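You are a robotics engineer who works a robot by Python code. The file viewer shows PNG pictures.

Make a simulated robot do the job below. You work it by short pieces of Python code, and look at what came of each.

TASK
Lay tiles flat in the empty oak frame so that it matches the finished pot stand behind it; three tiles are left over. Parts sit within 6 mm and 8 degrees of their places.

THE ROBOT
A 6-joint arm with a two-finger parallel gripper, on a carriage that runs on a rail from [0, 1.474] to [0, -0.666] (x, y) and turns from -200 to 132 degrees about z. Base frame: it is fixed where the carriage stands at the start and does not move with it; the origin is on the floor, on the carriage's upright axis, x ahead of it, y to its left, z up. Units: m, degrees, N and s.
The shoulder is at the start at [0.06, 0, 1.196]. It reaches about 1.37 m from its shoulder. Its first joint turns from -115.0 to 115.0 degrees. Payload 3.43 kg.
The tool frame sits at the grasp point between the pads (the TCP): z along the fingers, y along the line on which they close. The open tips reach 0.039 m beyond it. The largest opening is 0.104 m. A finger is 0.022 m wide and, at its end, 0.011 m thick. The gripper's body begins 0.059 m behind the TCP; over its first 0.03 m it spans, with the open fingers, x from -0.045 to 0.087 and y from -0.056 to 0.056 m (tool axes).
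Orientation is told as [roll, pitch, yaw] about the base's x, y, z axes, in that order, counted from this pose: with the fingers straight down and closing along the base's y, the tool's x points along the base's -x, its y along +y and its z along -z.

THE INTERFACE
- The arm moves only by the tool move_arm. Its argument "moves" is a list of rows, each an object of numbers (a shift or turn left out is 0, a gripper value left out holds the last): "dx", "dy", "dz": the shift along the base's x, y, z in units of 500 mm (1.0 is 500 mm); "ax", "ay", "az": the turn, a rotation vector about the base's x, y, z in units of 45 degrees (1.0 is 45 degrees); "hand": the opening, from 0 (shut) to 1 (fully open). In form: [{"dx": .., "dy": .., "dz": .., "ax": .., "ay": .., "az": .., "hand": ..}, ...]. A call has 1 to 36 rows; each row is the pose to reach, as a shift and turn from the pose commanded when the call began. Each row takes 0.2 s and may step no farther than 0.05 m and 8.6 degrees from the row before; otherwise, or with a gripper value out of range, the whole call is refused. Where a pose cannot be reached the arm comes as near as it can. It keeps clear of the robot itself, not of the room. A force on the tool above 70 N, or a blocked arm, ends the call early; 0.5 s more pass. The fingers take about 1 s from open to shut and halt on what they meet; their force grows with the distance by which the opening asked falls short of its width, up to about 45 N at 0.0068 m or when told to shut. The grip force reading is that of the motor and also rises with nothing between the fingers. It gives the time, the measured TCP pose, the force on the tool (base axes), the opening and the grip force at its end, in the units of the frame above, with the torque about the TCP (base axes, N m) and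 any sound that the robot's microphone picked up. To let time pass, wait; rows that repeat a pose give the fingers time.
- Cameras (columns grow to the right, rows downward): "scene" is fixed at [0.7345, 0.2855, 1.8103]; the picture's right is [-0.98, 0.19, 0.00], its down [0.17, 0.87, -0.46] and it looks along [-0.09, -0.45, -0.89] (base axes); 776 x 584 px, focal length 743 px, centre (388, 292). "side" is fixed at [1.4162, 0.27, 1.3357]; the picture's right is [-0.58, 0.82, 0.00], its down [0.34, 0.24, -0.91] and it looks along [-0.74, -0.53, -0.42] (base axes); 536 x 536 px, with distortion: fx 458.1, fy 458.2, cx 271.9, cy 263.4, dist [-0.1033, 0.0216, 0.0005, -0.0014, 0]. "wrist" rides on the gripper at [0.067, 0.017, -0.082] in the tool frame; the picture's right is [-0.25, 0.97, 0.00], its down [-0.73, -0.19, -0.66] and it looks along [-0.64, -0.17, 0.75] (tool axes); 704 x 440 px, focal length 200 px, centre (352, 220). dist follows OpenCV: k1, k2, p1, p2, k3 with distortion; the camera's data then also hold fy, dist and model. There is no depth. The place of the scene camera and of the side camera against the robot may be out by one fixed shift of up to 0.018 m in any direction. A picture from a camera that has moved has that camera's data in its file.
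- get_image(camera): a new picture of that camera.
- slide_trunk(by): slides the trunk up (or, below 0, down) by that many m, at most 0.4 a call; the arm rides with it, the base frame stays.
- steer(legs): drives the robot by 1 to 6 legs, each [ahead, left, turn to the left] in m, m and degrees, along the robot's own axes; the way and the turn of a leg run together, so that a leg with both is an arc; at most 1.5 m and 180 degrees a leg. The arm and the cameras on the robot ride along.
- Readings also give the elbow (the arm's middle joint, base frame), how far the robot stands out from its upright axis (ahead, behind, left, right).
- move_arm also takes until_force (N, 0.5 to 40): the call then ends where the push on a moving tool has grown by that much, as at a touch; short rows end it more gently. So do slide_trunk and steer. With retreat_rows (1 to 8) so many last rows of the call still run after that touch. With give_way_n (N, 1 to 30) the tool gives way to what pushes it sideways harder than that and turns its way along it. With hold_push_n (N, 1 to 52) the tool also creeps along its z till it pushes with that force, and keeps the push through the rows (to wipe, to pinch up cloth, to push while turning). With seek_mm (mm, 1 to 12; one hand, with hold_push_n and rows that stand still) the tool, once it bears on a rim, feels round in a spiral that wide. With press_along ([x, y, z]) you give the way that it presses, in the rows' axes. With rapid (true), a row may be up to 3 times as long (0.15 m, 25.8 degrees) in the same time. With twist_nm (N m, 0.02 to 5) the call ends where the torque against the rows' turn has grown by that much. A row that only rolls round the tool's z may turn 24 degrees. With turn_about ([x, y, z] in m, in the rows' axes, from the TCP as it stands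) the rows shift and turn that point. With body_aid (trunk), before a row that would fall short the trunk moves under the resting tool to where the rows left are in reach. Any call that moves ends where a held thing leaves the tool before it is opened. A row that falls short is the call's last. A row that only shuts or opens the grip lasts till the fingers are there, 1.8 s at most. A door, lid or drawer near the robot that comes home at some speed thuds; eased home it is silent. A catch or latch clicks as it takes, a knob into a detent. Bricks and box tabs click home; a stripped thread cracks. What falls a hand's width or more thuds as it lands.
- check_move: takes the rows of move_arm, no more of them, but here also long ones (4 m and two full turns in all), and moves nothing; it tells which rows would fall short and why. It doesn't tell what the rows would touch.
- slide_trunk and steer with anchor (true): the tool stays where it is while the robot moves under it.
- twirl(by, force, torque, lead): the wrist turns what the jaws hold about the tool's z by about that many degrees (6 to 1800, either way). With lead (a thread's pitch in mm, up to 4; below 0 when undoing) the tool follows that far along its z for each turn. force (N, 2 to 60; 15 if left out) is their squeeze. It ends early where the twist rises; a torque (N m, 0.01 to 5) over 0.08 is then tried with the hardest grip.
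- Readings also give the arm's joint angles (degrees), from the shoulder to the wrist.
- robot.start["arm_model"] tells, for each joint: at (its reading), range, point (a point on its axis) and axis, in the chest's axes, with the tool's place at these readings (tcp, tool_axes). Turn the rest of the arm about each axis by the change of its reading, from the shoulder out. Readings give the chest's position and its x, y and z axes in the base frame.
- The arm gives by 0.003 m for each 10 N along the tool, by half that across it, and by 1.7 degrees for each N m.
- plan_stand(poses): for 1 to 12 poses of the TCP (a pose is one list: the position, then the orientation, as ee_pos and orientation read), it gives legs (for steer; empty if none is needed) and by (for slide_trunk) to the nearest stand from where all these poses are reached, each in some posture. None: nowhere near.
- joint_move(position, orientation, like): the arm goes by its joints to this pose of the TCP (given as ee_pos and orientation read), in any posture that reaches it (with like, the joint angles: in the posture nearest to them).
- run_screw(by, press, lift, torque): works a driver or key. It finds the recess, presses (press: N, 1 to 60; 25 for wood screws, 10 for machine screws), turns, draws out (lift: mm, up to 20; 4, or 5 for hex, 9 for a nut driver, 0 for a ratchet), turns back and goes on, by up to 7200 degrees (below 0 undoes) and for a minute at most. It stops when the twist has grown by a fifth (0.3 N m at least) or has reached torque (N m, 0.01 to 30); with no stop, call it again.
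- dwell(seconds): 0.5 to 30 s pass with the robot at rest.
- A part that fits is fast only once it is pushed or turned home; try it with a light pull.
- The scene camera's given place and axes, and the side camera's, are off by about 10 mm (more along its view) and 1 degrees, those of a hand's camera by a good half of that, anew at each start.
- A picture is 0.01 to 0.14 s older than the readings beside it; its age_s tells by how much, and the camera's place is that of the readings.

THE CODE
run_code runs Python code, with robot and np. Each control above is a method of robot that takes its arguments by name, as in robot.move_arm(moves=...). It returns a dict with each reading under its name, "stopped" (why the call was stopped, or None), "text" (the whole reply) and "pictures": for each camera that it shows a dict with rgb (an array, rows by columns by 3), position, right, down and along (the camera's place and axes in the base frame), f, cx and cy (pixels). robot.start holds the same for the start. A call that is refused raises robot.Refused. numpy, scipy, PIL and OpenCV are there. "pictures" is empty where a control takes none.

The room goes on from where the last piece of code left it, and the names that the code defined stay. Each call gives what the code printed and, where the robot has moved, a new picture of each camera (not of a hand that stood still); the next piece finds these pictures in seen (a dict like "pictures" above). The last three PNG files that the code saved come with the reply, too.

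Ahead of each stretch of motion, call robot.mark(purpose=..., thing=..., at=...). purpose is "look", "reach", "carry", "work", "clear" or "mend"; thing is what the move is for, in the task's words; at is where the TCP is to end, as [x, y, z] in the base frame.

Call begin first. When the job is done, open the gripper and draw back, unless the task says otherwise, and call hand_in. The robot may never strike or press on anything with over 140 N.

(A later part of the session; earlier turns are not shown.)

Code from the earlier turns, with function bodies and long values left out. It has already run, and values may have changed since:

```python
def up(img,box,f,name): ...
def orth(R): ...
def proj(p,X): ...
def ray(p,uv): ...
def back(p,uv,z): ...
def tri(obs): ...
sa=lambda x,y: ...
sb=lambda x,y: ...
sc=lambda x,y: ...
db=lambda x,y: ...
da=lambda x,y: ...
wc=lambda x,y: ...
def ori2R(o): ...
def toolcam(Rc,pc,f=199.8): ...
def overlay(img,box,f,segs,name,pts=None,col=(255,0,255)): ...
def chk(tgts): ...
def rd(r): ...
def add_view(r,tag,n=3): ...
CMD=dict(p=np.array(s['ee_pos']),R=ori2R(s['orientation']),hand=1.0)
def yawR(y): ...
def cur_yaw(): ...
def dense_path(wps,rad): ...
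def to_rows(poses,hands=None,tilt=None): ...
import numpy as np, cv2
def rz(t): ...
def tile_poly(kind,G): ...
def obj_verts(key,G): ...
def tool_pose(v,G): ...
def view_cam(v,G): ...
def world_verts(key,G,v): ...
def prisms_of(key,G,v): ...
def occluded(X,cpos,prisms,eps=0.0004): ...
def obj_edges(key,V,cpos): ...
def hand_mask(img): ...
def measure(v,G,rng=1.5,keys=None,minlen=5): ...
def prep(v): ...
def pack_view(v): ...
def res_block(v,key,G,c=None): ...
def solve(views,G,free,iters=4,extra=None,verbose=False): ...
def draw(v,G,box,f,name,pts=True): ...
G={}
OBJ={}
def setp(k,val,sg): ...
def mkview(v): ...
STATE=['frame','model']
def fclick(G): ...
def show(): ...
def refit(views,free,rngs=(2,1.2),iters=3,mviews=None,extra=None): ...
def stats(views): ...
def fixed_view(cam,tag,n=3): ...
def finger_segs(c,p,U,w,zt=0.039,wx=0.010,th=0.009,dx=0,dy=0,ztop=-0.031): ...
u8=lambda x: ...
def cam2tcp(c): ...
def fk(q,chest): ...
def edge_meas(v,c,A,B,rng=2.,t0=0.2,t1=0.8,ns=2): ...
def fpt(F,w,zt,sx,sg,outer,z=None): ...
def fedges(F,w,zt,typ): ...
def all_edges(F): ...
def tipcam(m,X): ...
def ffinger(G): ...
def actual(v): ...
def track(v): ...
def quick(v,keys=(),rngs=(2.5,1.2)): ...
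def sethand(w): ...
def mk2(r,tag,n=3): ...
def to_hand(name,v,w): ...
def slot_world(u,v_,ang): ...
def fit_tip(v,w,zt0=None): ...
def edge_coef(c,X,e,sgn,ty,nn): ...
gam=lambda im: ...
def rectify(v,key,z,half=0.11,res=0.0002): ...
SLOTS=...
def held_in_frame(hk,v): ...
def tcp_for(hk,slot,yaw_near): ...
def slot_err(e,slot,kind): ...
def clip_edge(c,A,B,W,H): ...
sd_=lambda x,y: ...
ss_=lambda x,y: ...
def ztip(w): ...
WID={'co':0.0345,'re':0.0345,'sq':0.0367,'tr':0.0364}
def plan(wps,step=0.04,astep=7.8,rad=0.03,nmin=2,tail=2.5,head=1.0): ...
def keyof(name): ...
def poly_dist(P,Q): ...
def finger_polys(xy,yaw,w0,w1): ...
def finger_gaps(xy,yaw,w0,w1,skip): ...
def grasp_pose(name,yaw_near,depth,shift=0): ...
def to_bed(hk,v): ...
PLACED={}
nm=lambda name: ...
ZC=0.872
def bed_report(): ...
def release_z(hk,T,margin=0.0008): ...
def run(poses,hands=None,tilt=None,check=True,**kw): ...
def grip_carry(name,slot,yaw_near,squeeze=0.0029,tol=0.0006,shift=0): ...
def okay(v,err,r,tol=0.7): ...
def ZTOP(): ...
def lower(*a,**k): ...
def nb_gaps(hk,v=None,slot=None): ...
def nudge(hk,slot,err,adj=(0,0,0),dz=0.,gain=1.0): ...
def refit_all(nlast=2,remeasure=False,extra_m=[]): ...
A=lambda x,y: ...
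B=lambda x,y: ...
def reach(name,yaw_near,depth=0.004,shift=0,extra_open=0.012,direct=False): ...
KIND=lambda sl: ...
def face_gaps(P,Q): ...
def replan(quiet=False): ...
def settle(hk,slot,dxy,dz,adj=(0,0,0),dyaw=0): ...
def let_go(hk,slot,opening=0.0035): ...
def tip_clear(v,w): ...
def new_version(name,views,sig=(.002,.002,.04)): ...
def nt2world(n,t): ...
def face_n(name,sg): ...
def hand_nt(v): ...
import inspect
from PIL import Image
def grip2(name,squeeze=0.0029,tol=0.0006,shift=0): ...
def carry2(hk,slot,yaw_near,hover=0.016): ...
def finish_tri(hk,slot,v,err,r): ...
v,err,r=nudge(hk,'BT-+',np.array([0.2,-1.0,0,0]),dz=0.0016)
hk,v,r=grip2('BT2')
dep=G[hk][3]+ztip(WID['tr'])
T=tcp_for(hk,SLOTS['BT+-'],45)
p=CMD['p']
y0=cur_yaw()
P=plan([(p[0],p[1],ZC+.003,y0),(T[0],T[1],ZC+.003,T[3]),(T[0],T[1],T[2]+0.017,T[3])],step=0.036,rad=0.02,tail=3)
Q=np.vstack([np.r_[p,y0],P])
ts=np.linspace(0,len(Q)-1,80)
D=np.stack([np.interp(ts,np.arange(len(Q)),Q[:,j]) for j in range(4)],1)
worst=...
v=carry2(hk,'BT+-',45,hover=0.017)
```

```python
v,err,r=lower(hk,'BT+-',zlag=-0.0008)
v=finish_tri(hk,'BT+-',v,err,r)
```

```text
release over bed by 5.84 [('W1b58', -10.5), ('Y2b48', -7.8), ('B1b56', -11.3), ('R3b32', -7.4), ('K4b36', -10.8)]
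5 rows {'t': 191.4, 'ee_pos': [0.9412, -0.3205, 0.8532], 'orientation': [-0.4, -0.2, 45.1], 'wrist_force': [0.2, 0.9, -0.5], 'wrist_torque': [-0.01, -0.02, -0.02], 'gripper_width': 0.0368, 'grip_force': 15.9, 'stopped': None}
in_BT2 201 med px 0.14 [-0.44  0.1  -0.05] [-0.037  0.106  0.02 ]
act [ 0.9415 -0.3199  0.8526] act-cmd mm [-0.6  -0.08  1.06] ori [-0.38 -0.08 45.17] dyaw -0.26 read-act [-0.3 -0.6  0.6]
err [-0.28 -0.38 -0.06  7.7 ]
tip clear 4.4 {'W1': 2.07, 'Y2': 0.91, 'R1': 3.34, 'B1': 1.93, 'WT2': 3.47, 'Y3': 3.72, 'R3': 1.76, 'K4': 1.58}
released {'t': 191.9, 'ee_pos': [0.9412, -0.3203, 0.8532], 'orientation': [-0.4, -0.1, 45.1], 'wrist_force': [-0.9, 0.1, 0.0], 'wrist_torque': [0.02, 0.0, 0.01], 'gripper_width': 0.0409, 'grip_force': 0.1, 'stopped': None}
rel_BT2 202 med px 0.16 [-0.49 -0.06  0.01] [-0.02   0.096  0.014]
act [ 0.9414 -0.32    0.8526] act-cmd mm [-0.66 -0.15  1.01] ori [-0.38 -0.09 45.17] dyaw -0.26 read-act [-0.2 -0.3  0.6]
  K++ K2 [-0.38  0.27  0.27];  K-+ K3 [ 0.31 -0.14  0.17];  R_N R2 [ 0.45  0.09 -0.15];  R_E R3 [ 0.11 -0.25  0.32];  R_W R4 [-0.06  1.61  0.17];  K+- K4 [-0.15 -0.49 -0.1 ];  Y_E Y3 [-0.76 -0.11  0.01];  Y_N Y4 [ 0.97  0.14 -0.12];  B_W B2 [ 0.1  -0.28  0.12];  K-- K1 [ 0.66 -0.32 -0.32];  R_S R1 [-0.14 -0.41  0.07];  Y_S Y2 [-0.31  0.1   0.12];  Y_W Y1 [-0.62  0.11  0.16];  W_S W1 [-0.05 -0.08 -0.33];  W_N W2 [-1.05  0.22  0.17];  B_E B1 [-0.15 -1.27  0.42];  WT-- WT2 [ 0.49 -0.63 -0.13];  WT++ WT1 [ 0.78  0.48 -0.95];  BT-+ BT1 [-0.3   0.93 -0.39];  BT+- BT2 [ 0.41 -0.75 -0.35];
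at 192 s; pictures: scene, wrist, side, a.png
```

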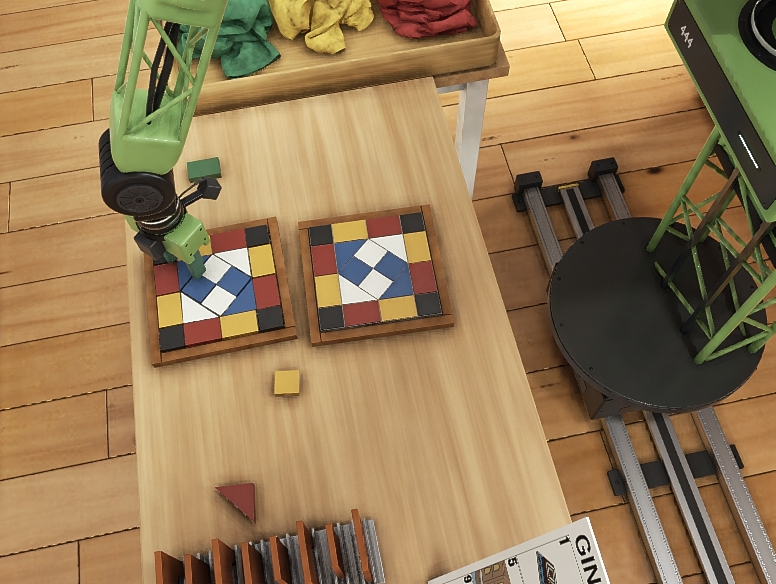

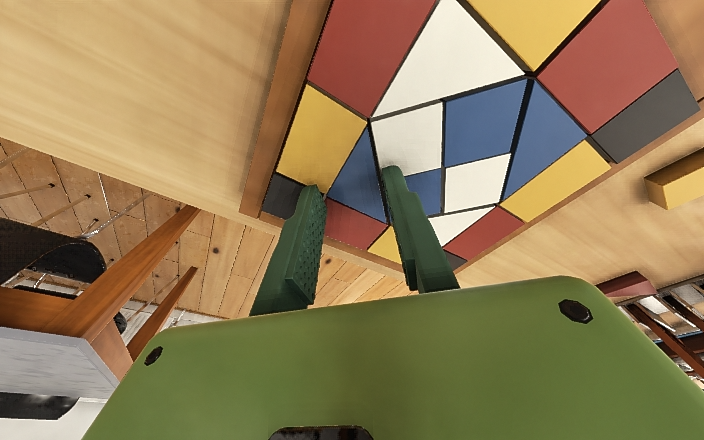

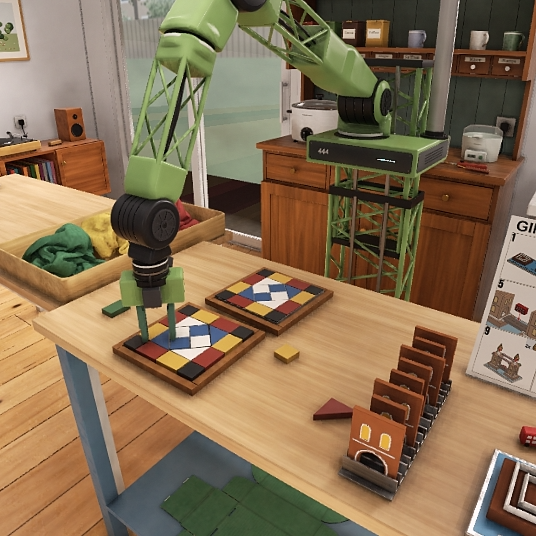

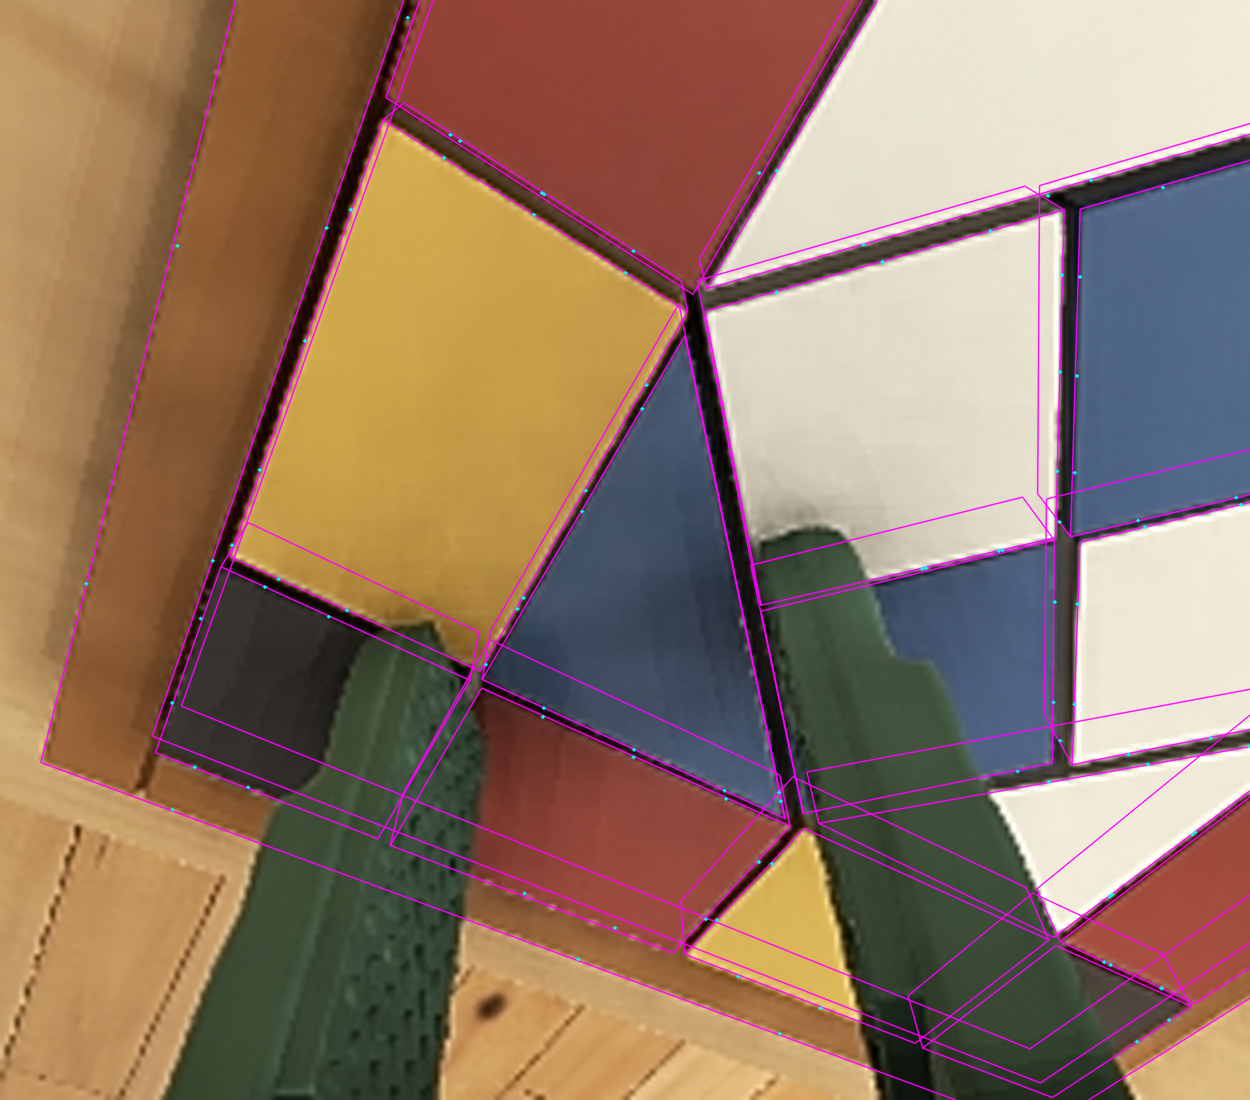

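```python
p=CMD['p']; y0=cur_yaw(); E=(0.90,-0.385,1.01)
robot.mark(purpose='clear',thing='oak frame with the laid tiles',at=[float(x) for x in E])
P=plan([(p[0],p[1],0.90,y0),(E[0],E[1],E[2],y0)],step=0.04,rad=0.025,tail=1.5,head=1.5)
hs=[None if q[2]<0.885 else 0.9 for q in P]
r=run(P,hands=hs); print(len(P),rd(r))
v=mk2(r,'final'); quick(v,[],rngs=(4,2.5,1.2)); stats([v]); track(v)
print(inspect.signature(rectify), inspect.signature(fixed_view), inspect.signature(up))
draw(v,G,(130,20,530,320),3,'a.png')
```

```text
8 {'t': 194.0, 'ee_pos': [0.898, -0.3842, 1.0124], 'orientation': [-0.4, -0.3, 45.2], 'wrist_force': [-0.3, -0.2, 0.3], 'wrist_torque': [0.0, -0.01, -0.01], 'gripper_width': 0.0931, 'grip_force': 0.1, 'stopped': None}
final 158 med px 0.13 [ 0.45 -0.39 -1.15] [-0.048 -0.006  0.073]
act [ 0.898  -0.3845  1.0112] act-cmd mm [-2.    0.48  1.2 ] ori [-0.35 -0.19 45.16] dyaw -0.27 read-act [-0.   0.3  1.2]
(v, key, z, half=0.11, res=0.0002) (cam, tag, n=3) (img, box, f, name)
at 194 s; pictures: scene, wrist, side, a.png
```

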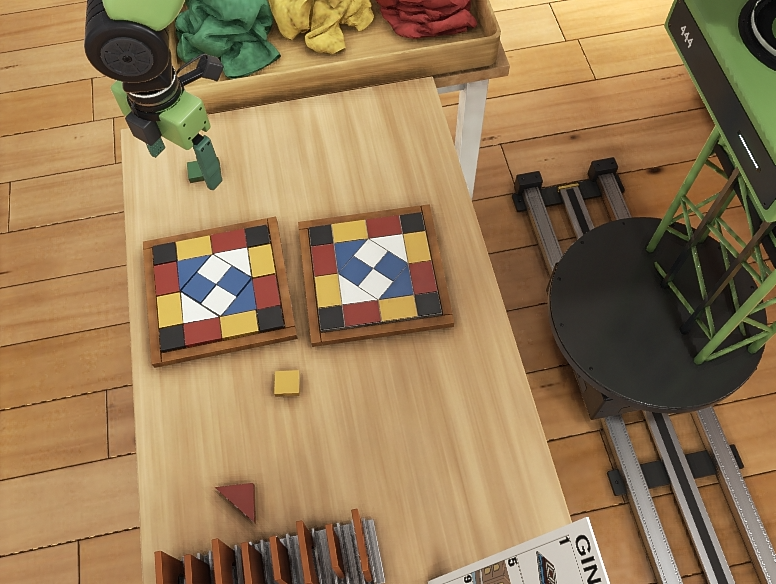

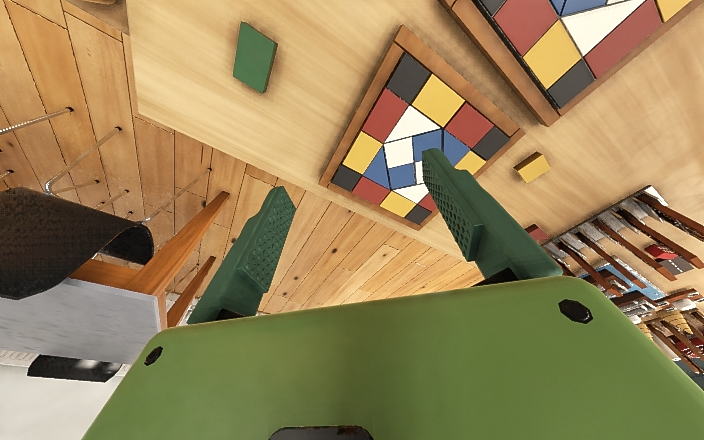

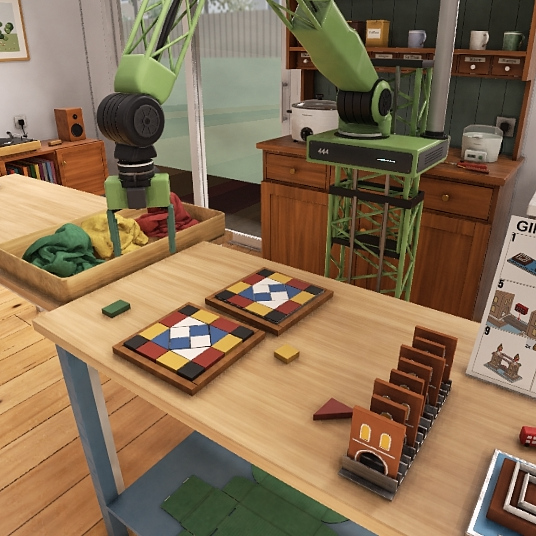

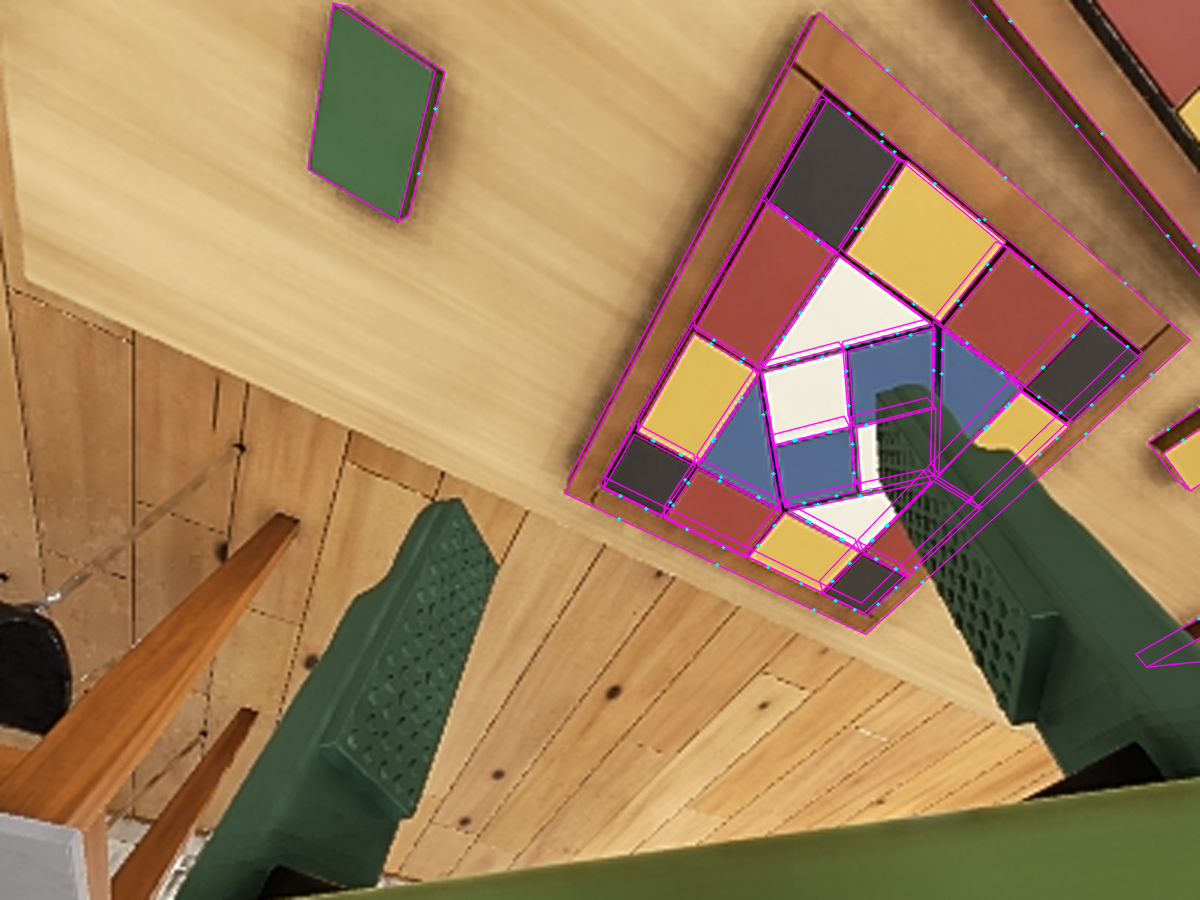

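```python
vs=fixed_view('scene','final_scene')
A=np.asarray(rectify(vs,'frame',ZTOP(),half=0.125,res=0.0004)); B=np.asarray(rectify(vs,'model',ZTOP(),half=0.125,res=0.0004))
print(A.shape,B.shape)
Image.fromarray(np.clip(np.hstack([A,B]),0,255).astype(np.uint8)).save('a.png')
s=robot.get_image(camera='side'); si=s['pictures']['side']['rgb'] if 'pictures' in s else s['rgb']
Image.fromarray(np.asarray(si).astype(np.uint8)).crop((95,255,365,430)).resize((1350,875),Image.LANCZOS).save('b.png')
s0=robot.start['pictures']['scene']['rgb']; s1=robot.get_image(camera='scene'); s1=s1['pictures']['scene']['rgb'] if 'pictures' in s1 else s1['rgb']
Image.fromarray(np.hstack([np.asarray(s0),np.asarray(s1)]).astype(np.uint8)).save('c.png')
refit_all(); bed_report(); print(len(PLACED), G['frame'], G['model'])
```

```text
(625, 625, 3) (625, 625, 3)
  K++ K2 [-0.38  0.26  0.28];  K-+ K3 [ 0.32 -0.14  0.19];  R_N R2 [ 0.46  0.09 -0.15];  R_E R3 [ 0.11 -0.25  0.32];  R_W R4 [-0.06  1.62  0.2 ];  K+- K4 [-0.15 -0.51 -0.07];  Y_E Y3 [-0.75 -0.11  0.01];  Y_N Y4 [ 0.97  0.14 -0.13];  B_W B2 [ 0.1  -0.28  0.13];  K-- K1 [ 0.66 -0.32 -0.3 ];  R_S R1 [-0.16 -0.44  0.04];  Y_S Y2 [-0.3   0.1   0.12];  Y_W Y1 [-0.61  0.11  0.16];  W_S W1 [-0.04 -0.07 -0.3 ];  W_N W2 [-1.04  0.22  0.19];  B_E B1 [-0.16 -1.28  0.37];  WT-- WT2 [ 0.49 -0.63 -0.14];  WT++ WT1 [ 0.76  0.5  -0.93];  BT-+ BT1 [-0.28  1.1  -0.4 ];  BT+- BT2 [ 0.4  -0.85 -0.29];
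20 [ 0.90119892 -0.27856434  0.00725114] [ 0.66384868 -0.25535187 -0.05763733]
at 194 s; pictures: a.png, b.png, c.png
```

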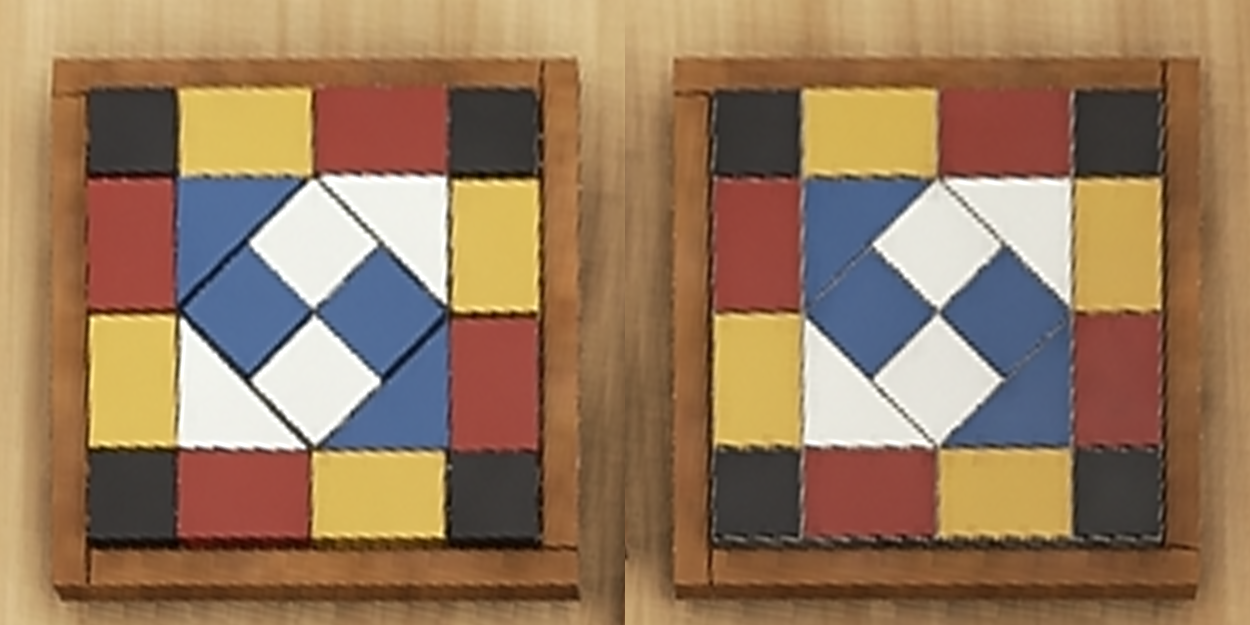

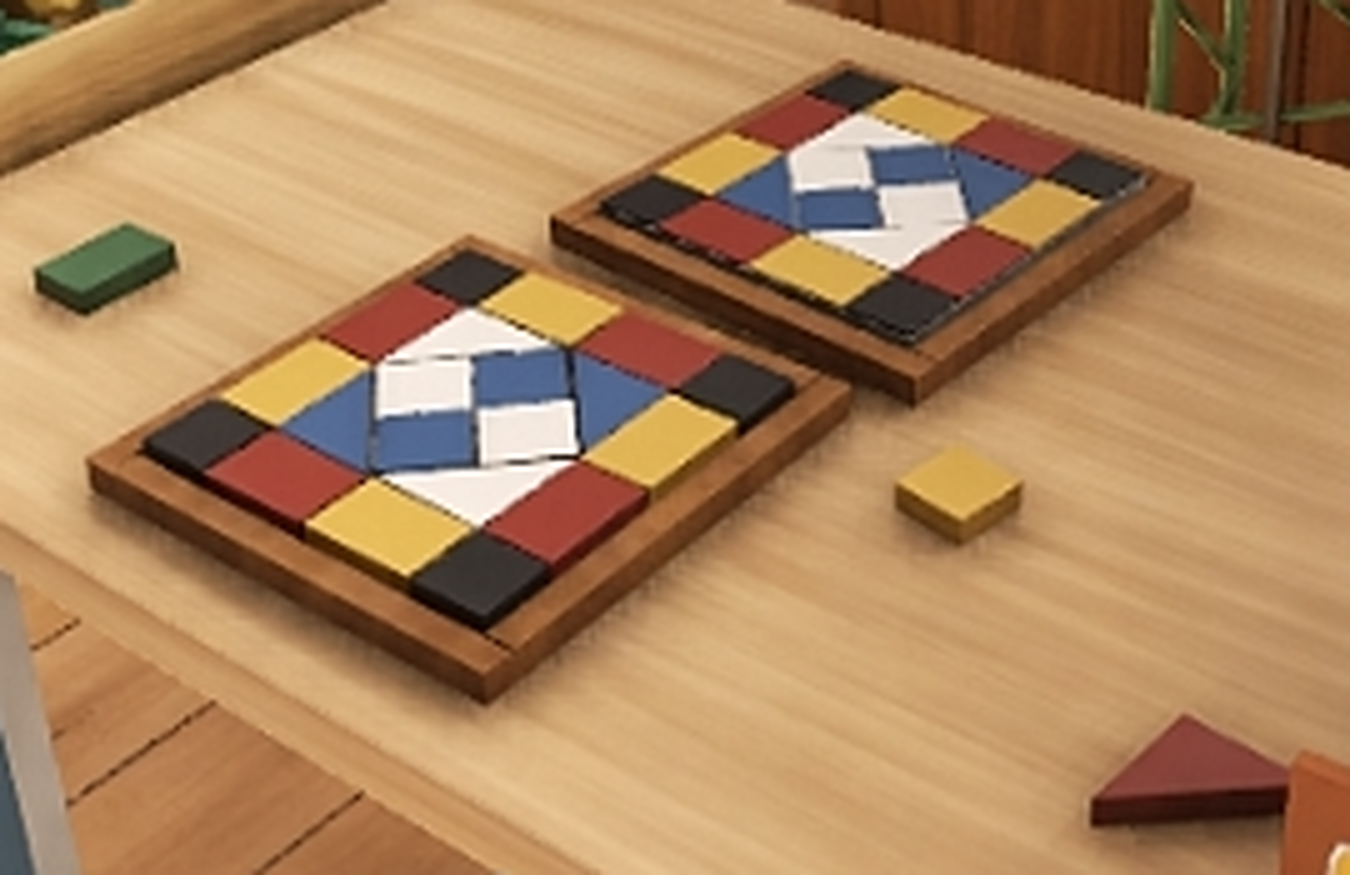

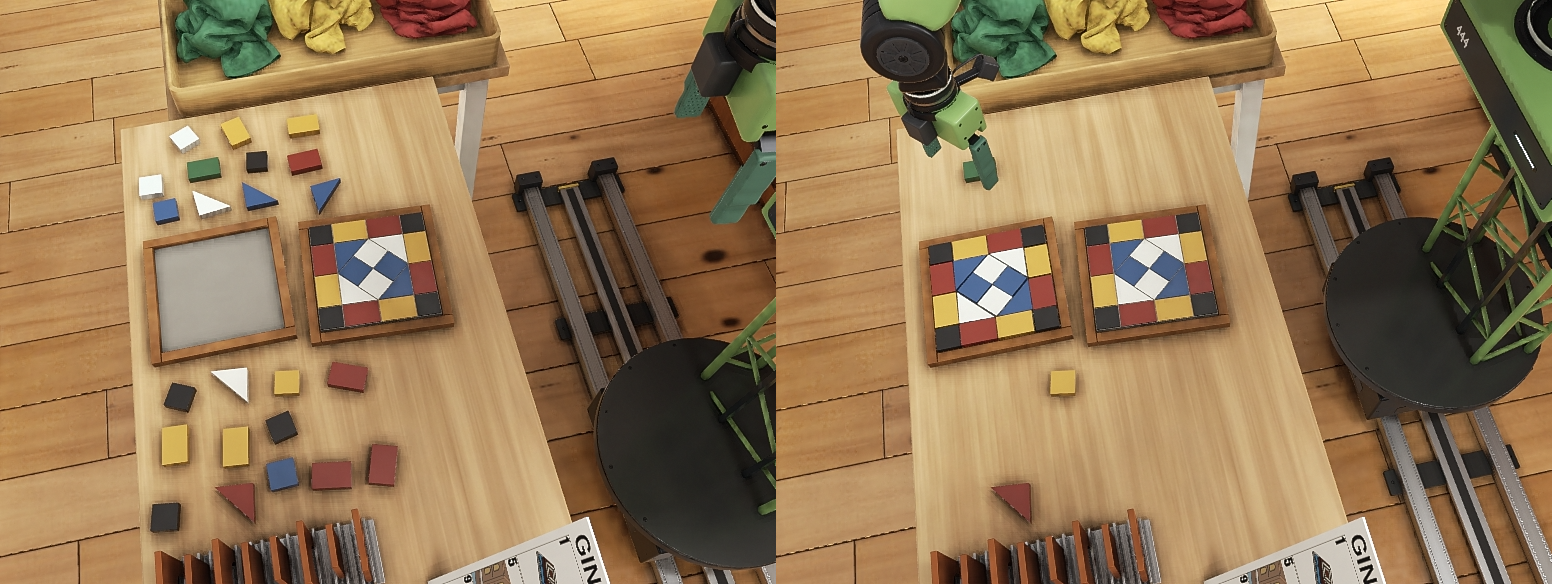

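Request:
hand_in()

```text
Handed in.
```

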